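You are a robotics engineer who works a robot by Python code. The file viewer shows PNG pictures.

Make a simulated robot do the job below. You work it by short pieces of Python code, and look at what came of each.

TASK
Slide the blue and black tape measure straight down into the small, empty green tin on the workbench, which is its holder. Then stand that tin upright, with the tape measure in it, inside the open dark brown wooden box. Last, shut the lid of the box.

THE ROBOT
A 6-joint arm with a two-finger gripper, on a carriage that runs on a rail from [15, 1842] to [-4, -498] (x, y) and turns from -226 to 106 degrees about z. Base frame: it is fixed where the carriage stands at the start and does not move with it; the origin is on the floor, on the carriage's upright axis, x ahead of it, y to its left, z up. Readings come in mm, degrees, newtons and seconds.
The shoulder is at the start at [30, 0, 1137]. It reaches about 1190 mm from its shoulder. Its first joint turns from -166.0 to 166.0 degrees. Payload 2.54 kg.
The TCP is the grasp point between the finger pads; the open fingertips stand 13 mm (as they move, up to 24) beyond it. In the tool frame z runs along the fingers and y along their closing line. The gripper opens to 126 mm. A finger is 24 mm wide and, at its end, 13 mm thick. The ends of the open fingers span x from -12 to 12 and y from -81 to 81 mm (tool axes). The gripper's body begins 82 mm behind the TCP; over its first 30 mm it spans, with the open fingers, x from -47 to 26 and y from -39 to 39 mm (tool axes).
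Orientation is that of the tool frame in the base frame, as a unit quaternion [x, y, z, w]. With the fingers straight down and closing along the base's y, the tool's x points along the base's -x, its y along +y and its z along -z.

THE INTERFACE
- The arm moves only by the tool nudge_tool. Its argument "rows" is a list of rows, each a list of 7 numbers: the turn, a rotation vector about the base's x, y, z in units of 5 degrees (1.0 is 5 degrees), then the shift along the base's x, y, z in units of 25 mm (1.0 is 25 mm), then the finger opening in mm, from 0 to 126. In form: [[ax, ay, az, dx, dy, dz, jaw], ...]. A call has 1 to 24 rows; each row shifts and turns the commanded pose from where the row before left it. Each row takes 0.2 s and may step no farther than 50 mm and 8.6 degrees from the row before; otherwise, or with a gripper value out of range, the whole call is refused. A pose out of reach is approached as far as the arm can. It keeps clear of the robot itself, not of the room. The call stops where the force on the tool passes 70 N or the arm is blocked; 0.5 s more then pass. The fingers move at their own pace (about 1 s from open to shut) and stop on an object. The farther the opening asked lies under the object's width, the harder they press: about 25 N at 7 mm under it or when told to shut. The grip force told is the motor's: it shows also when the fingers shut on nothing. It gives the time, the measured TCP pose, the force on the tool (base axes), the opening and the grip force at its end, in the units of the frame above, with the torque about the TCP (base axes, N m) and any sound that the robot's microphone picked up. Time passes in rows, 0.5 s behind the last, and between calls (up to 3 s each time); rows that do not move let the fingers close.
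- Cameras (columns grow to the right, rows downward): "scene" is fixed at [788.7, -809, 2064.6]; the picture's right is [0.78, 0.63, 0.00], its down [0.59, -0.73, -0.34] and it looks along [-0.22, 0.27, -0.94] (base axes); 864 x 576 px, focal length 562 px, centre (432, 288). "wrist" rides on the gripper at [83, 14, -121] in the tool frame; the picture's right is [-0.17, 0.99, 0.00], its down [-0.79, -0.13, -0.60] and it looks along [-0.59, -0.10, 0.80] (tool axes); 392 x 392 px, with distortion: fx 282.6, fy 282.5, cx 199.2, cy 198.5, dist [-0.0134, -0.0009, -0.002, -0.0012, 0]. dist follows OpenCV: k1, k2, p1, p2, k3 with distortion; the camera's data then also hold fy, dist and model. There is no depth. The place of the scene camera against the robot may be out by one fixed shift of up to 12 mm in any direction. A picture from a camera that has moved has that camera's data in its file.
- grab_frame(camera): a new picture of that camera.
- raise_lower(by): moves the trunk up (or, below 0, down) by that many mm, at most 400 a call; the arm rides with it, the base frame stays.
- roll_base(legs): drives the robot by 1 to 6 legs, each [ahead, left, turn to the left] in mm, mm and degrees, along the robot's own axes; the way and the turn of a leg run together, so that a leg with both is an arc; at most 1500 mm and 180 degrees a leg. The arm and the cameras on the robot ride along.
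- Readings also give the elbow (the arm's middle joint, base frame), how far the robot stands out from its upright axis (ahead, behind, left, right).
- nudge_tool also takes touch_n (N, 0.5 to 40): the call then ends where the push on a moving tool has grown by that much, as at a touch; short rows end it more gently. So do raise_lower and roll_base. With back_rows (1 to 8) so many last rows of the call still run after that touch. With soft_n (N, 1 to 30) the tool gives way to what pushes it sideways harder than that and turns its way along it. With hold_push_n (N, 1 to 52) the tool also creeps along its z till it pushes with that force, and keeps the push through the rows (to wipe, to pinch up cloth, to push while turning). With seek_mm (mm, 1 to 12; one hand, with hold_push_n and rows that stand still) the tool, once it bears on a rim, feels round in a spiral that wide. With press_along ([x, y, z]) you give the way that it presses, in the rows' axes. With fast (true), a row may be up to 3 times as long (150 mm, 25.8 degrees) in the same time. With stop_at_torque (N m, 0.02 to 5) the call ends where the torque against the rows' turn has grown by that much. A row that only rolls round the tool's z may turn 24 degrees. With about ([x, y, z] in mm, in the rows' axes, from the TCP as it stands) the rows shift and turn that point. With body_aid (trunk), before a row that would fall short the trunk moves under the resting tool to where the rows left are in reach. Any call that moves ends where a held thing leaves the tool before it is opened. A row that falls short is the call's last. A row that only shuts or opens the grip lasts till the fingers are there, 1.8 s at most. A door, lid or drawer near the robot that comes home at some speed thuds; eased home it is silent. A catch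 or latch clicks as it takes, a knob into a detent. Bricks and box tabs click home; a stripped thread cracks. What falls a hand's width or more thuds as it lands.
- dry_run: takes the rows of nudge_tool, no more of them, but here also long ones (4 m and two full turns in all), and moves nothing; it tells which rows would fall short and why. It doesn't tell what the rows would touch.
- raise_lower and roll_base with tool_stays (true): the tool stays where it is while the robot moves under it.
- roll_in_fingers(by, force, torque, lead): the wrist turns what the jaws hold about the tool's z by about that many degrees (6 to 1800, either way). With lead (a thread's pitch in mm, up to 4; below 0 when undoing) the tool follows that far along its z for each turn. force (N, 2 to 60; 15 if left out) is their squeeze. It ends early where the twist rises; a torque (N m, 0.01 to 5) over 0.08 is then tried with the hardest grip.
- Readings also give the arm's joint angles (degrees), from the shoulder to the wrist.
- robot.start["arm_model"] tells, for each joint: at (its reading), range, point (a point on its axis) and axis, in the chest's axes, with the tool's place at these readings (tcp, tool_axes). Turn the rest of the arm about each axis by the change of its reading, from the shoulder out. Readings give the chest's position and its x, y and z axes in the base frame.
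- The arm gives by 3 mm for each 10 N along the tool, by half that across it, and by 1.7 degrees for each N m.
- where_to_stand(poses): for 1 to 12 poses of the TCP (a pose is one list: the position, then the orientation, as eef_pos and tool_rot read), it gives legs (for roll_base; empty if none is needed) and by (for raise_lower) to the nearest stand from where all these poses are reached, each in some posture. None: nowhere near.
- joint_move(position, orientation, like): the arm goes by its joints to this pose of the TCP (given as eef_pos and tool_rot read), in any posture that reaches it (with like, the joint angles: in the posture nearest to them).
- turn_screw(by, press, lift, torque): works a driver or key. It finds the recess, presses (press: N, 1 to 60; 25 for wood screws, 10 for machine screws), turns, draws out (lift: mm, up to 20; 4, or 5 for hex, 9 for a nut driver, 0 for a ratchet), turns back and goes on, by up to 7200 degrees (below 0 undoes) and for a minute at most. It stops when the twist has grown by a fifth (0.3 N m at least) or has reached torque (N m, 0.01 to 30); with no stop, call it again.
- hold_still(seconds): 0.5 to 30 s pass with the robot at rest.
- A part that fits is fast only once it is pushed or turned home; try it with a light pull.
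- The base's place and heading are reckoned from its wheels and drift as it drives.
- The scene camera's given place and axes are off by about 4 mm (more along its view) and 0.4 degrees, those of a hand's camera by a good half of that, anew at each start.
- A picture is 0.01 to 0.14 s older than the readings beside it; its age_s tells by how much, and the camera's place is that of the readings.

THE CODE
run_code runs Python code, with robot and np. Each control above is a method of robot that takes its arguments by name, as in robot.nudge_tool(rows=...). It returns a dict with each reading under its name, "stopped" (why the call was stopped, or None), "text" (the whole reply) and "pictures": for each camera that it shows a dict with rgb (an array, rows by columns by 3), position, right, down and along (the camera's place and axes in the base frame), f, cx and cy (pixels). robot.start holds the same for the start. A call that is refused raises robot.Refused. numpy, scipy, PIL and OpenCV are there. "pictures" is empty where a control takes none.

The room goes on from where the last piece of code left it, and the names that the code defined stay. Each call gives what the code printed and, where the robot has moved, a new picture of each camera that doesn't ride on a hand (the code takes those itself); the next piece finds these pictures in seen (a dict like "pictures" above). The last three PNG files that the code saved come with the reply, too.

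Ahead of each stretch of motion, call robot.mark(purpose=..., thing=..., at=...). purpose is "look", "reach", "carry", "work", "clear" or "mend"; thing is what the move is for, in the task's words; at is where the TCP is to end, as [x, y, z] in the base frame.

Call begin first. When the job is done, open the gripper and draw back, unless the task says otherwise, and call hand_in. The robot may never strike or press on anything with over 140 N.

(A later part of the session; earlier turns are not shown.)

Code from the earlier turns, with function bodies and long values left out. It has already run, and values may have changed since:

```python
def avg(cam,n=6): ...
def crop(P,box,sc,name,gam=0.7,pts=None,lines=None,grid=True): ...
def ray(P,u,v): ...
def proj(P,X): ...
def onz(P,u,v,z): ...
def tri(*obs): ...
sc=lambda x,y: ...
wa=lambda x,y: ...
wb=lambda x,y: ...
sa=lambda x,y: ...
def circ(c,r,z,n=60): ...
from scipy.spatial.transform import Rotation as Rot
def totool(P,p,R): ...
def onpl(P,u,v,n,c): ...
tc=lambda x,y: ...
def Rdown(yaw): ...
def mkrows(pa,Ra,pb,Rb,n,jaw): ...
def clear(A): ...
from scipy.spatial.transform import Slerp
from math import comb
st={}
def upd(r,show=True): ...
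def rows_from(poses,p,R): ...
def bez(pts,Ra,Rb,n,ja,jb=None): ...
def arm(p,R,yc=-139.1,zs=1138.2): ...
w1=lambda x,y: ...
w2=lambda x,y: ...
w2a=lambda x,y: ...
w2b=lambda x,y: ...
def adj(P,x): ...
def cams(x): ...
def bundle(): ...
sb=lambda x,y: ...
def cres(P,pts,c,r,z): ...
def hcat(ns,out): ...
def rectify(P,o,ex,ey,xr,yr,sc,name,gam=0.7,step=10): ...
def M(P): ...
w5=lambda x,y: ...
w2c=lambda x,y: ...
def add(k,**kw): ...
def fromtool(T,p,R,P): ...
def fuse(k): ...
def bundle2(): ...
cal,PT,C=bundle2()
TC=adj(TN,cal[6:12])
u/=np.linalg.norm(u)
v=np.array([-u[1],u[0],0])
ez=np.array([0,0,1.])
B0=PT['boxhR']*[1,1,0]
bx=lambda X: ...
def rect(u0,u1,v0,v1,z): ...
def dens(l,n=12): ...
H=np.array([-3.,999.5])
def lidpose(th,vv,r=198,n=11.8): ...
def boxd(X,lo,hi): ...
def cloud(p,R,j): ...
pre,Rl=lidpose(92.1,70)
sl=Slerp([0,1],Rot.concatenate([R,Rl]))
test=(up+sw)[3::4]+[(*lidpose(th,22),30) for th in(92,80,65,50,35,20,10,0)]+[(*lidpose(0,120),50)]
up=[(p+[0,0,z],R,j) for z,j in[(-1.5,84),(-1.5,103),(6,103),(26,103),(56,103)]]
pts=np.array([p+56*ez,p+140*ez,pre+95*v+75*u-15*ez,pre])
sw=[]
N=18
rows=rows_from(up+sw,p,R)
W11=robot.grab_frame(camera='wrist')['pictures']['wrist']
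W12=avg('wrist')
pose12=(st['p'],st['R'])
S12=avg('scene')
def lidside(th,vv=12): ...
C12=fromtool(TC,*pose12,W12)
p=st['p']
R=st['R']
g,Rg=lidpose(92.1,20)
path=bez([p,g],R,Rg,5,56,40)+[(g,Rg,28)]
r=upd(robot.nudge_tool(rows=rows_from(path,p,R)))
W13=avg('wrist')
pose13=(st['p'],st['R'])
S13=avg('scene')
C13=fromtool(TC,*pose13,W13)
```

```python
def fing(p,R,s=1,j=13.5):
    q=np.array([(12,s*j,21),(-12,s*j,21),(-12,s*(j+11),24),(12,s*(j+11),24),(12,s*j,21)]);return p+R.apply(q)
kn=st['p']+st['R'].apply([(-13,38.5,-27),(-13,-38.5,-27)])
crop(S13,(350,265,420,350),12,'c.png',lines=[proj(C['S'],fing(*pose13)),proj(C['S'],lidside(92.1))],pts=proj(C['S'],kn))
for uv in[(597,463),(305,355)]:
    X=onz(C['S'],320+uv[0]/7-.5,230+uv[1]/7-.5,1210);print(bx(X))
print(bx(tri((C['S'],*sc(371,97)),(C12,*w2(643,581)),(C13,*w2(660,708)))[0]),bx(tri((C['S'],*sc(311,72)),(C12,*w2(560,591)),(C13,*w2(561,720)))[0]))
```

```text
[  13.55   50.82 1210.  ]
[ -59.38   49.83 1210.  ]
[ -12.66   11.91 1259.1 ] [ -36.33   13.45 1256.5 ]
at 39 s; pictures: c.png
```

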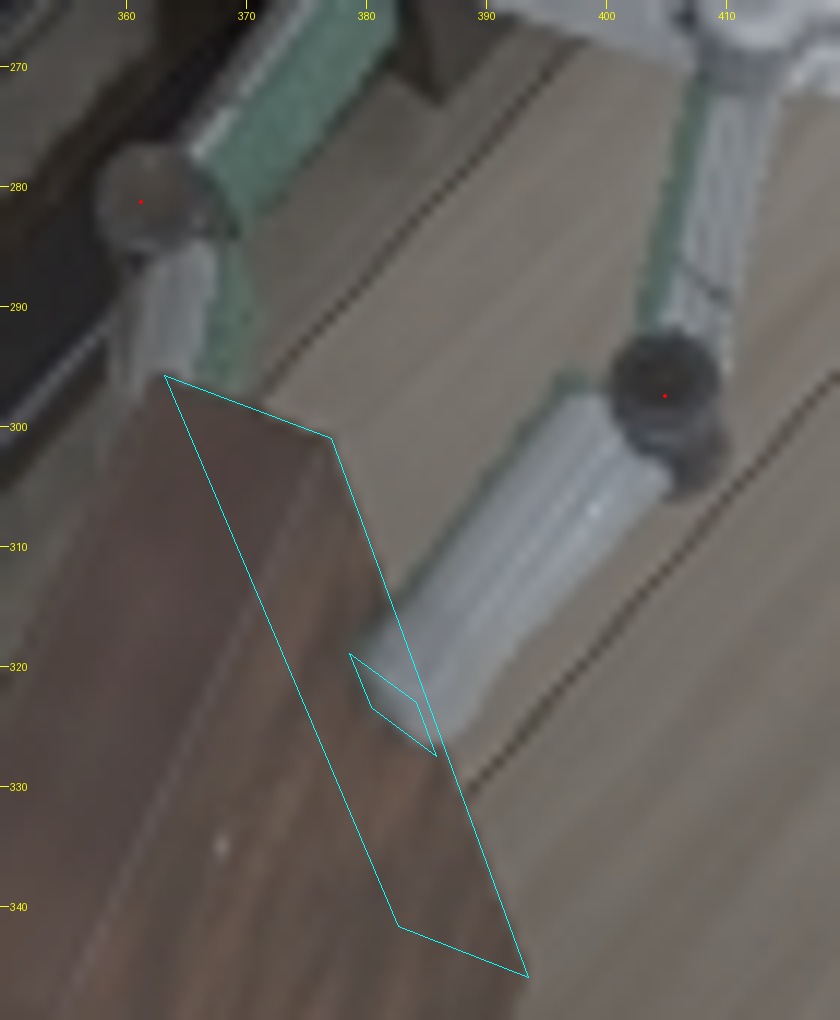

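```python
robot.mark(purpose="work",thing="lid of the box",at=lidpose(0,27)[0].tolist())
g,Rg=lidpose(92.1,20)
path=[(*lidpose(th,20),28) for th in(90.5,88,84.5,80.5,76.5)]
r=upd(robot.nudge_tool(rows=rows_from(path,g,Rg)),False);print(bx(st['p']),bx(path[-1][0]),r['contact_force'],r['torque'],r['stopped'])
W14=robot.grab_frame(camera='wrist')['pictures']['wrist'];pose14=(st['p'],st['R'])
crop(W14,(0,0,392,392),2,'a.png',lines=[proj(fromtool(TC,*pose14,W14),dens(lidside(76.5)))])
assert r['stopped'] is None and np.linalg.norm(r['contact_force'])<5
g,Rg=path[-1][:2]
path=[(*lidpose(th,20),28) for th in(73,68.5,63.5,58.5,53.5,48.5,43.5,38.5,33.5,28.5,24,19.5,15.5,12,9.5,8)]
r=upd(robot.nudge_tool(rows=rows_from(path,g,Rg)));print(bx(st['p']),bx(path[-1][0]))
W15=avg('wrist');pose15=(st['p'],st['R']);S15=avg('scene')
C15=fromtool(TC,*pose15,W15)
crop(W15,(0,0,392,392),2.8,'b.png',lines=[proj(C15,dens(lidside(8))),proj(C15,dens(rect(0,245,0,-169,999)))]);crop(S15,(340,300,560,510),5,'c.png',lines=[proj(C['S'],lidside(8))])
```

```text
[  31.41   21.11 1194.2 ] [  31.75   20.   1194.78] [1.6, 0.4, 0.3] [0.02, -0.02, 0.0] None
t: 44.0
eef_pos: [753.4, -585.4, 1039.9]
tool_rot: [-0.055, 0.704, -0.691, 0.152]
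contact_force: [0.7, -1.3, -2.5]
torque: [-0.01, 0.0, 0.0]
opening: 26.6
grasp_force: 1.0
joint angles: [18.7, 56.0, 0.0, 147.5, -90.1, 54.7, 8.0]
elbow: [382.4, -255.1, 1385.5]
joints allow a turn about the tool's z of: [160.0, -180.0]
trunk travel left (down, up): [-358.0, 132.0]
robot x, y, heading: [-0.1, -139.9, 0.1]
stands out: [775.0, 238.0, 2213.0, 590.0]
chest position: [-0.3, -139.2, 1138.2]
chest axes: [[1.0, 0.0023, -0.0002], [-0.0023, 1.0, 0.0001], [0.0002, -0.0001, 1.0]]
[ 191.44   20.2  1039.9 ] [ 191.43   20.   1038.74]
at 44 s; pictures: scene, a.png, b.png, c.png
```

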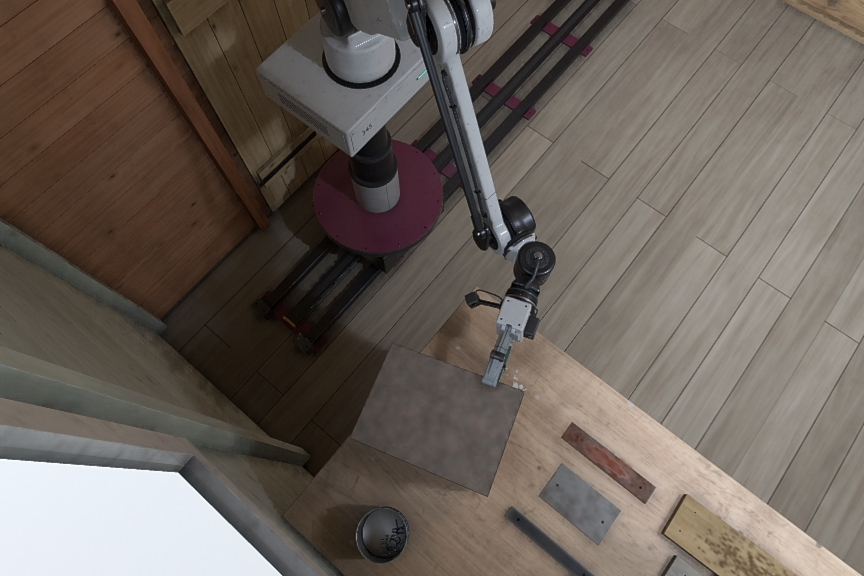

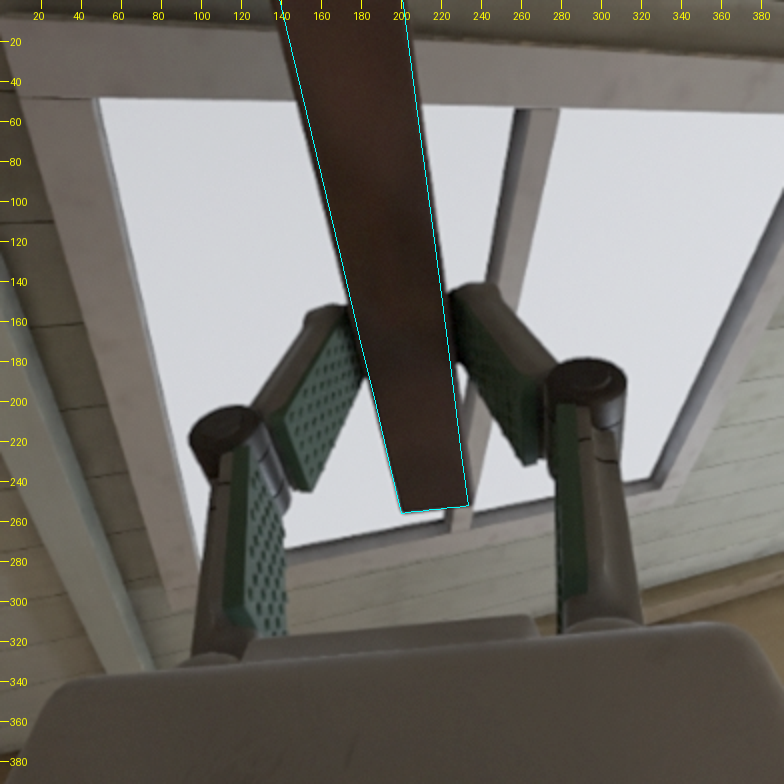

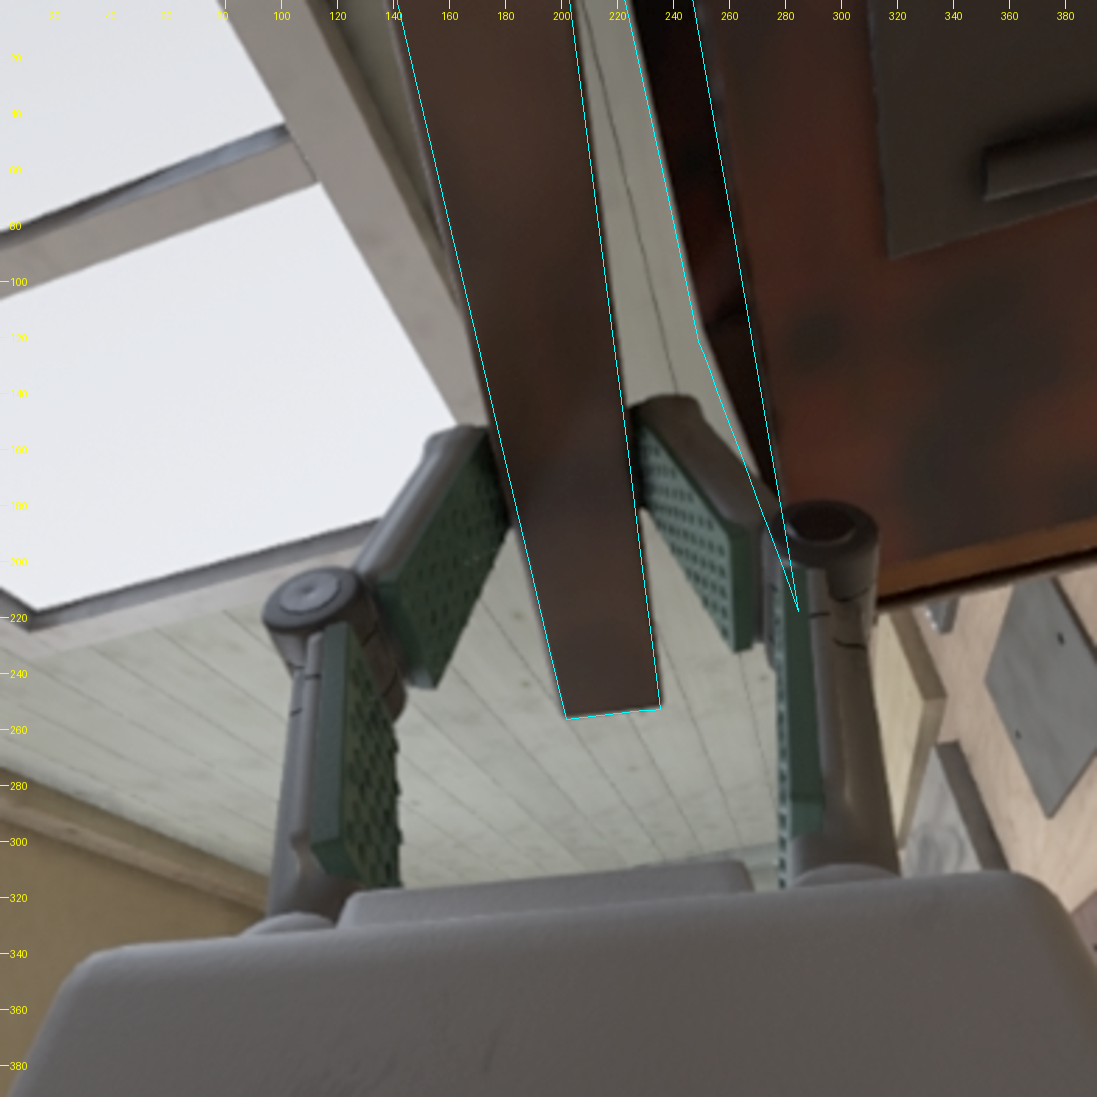

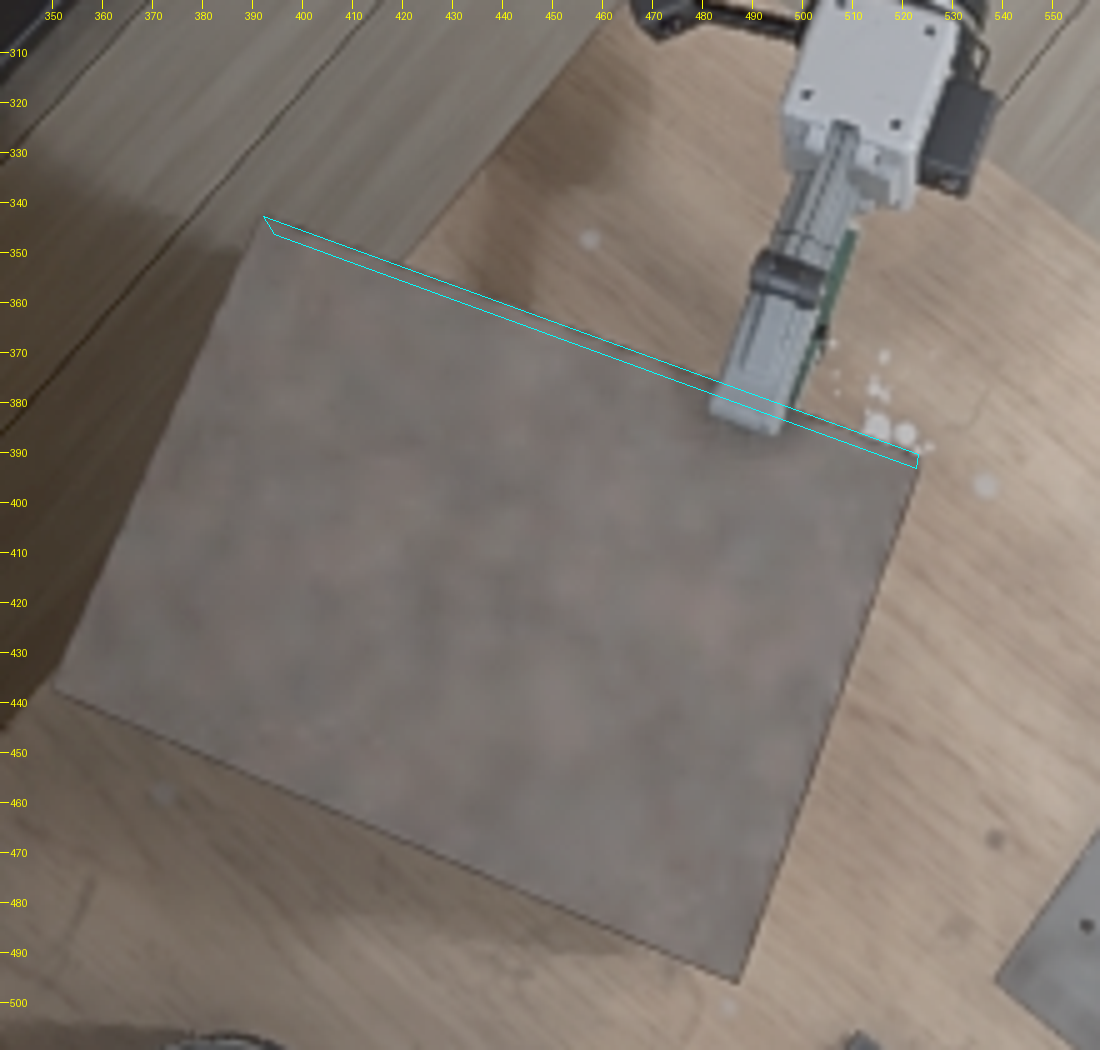

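```python
g,Rg=lidpose(8,20)
path=[(*lidpose(th,vv),28) for th,vv in[(7.3,23.5),(6.3,26.8),(5,27.6),(3.7,27.6),(2.4,27.6),(1.4,27.6),(.7,27.6),(.2,27.6),(-.2,27.6),(-.5,27.6),(-.8,27.6),(-1.1,27.6)]]
r=upd(robot.nudge_tool(rows=rows_from(path,g,Rg),touch_n=6));print(bx(st['p']),bx(lidpose(0,27.6)[0]))
W16=avg('wrist');pose16=(st['p'],st['R']);S16=avg('scene')
C16=fromtool(TC,*pose16,W16)
crop(W16,(0,0,392,392),2.8,'b.png',lines=[proj(C16,dens(lidside(0)))]);crop(S16,(340,300,560,510),5,'c.png')
```

```text
t: 47.0
eef_pos: [755.1, -578.3, 1011.4]
tool_rot: [0.109, -0.697, 0.702, -0.098]
contact_force: [0.8, 0.0, 2.6]
torque: [-0.01, -0.03, 0.01]
opening: 26.6
grasp_force: 1.4
joint angles: [18.1, 59.1, 0.0, 149.8, -90.2, 55.2, -0.7]
elbow: [393.7, -257.6, 1367.7]
joints allow a turn about the tool's z of: [170.0, -170.0]
trunk travel left (down, up): [-358.0, 132.0]
robot x, y, heading: [-0.1, -139.8, 0.1]
stands out: [774.0, 238.0, 2213.0, 590.0]
chest position: [-0.6, -139.0, 1138.2]
chest axes: [[1.0, 0.0023, 0.0001], [-0.0023, 1.0, -0.0001], [-0.0001, 0.0001, 1.0]]
stopped in row 12: the force on the tool changed by as much as was asked; the commanded pose now lies on the row's line, as far along as the tool got
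[ 195.13   26.51 1011.4 ] [ 195.    27.6 1011.3]
at 47 s; pictures: scene, b.png, c.png
```

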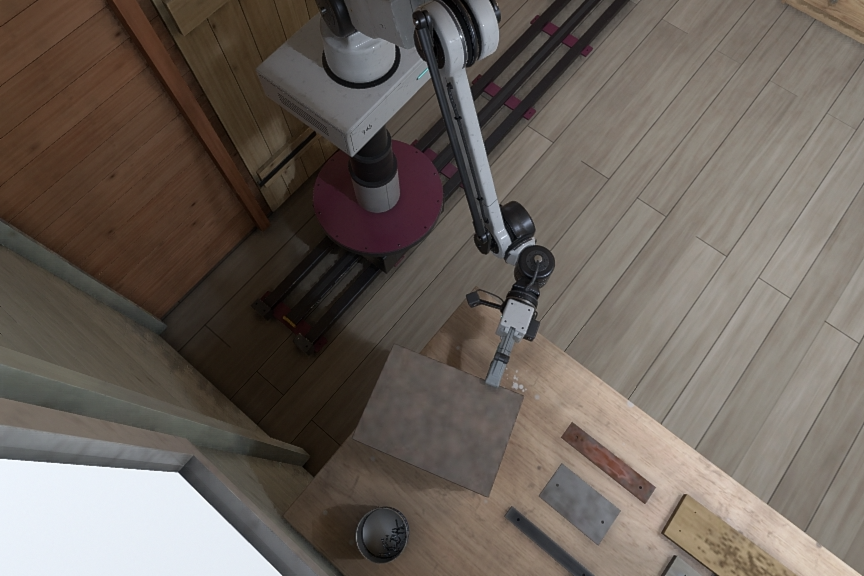

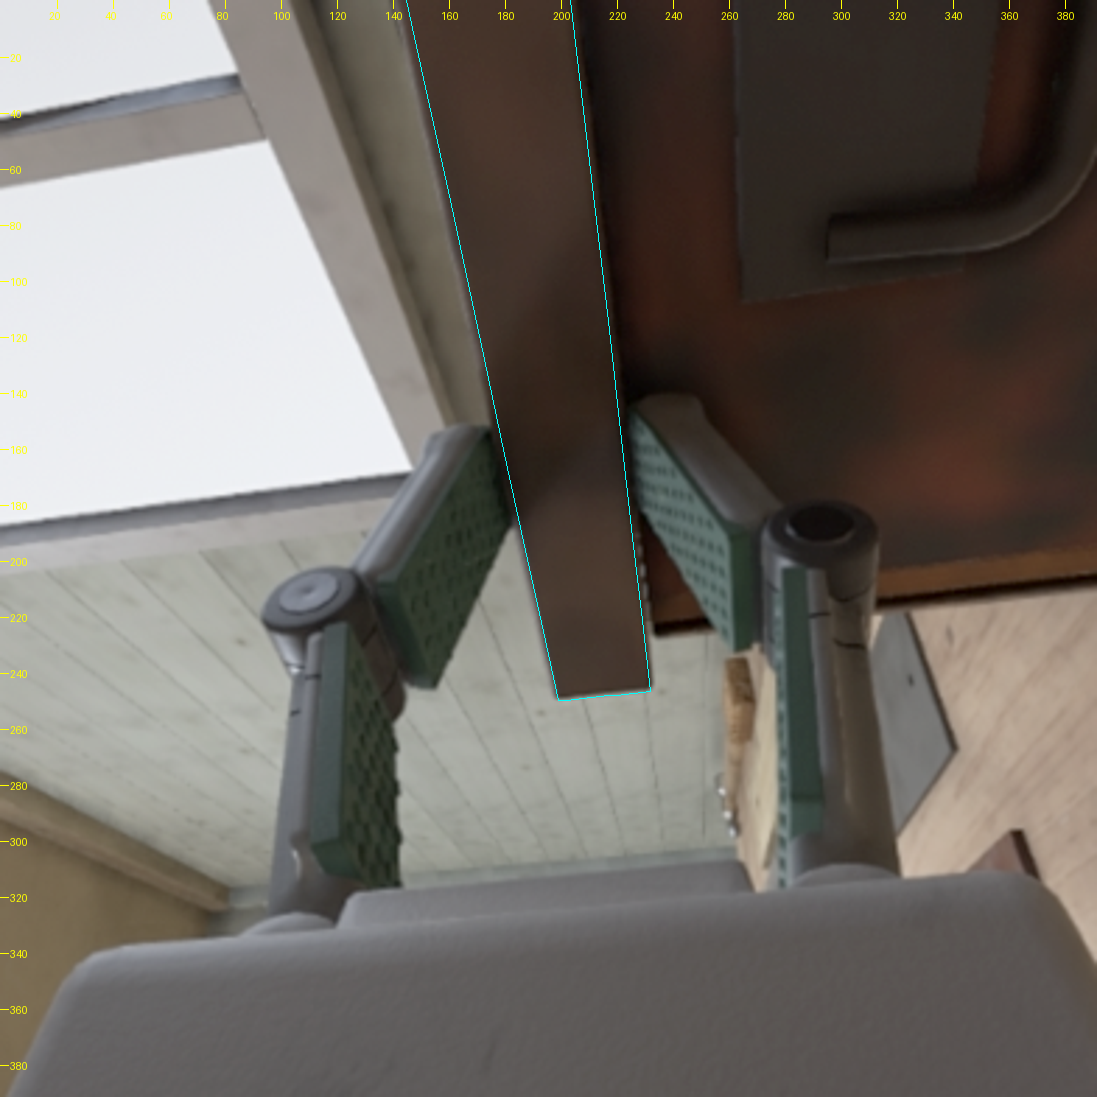

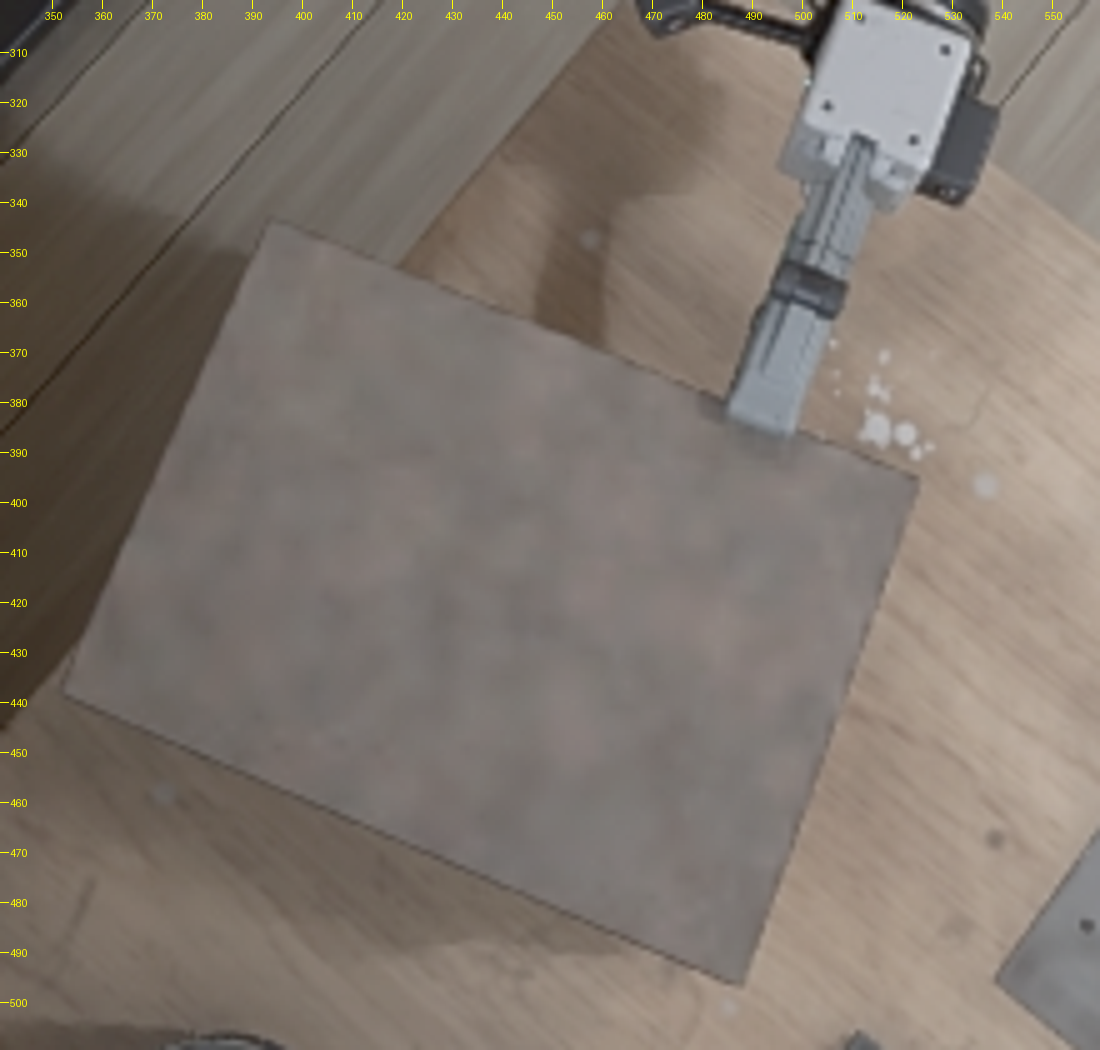

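```python
p=st['p'];R=st['R'];q=p+105*v+75*ez
robot.mark(purpose="clear",thing="lid of the box",at=q.tolist())
path=[(p+1*v+1*ez,R,44)]+bez([p+1*v+1*ez,p+70*v+1*ez,q],R,R,8,48,100)
r=upd(robot.nudge_tool(rows=rows_from(path,p,R)))
W17=avg('wrist');pose17=(st['p'],st['R']);S17=avg('scene')
crop(W17,(0,0,392,392),2.8,'b.png',lines=[proj(fromtool(TC,*pose17,W17),dens(lidside(0)))]);crop(S17,(320,270,620,576),3.5,'c.png',lines=[proj(C['S'],rect(-1.5,257.5,12,-176,1023))])
```

```text
t: 49.3
eef_pos: [725.6, -476.3, 1085.8]
tool_rot: [-0.112, 0.701, -0.698, 0.098]
contact_force: [0.5, -0.3, 0.2]
torque: [0.0, -0.01, -0.04]
opening: 98.2
grasp_force: 0.1
joint angles: [10.3, 47.0, 0.0, 149.5, -89.6, 62.7, -1.1]
elbow: [350.0, -195.5, 1441.6]
joints allow a turn about the tool's z of: [170.0, -170.0]
trunk travel left (down, up): [-358.0, 132.0]
robot x, y, heading: [-0.1, -139.8, 0.1]
stands out: [744.0, 238.0, 2213.0, 590.0]
chest position: [-0.4, -139.1, 1138.2]
chest axes: [[1.0, 0.0023, -0.0001], [-0.0023, 1.0, 0.0001], [0.0001, -0.0001, 1.0]]
at 49 s; pictures: scene, b.png, c.png
```

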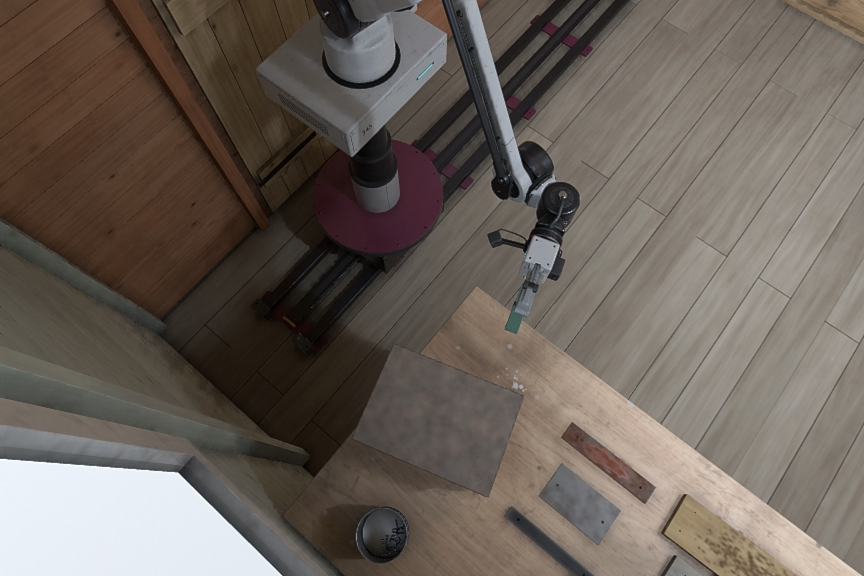

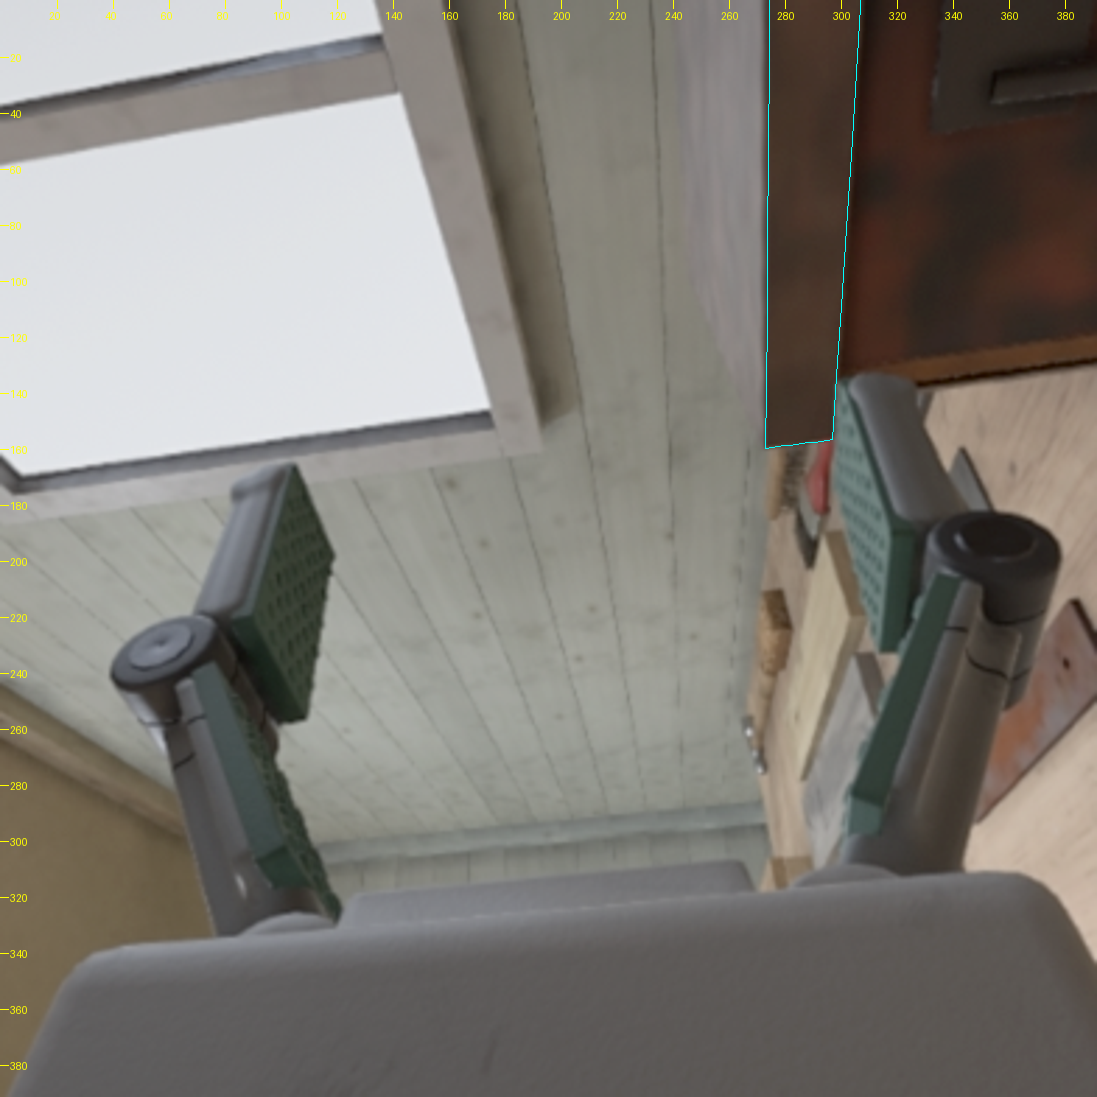

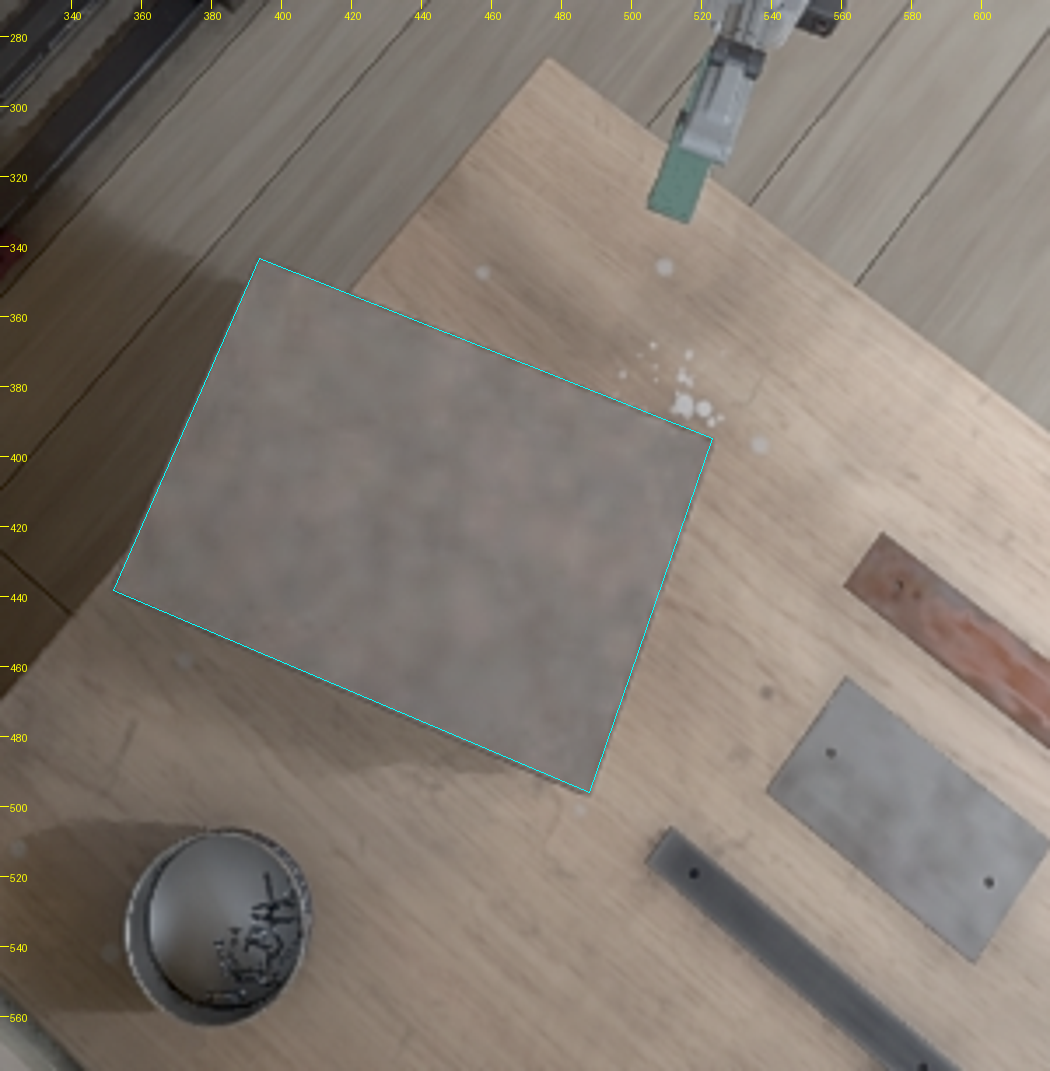

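Request:
hand_in()

```text
Handed in.
```

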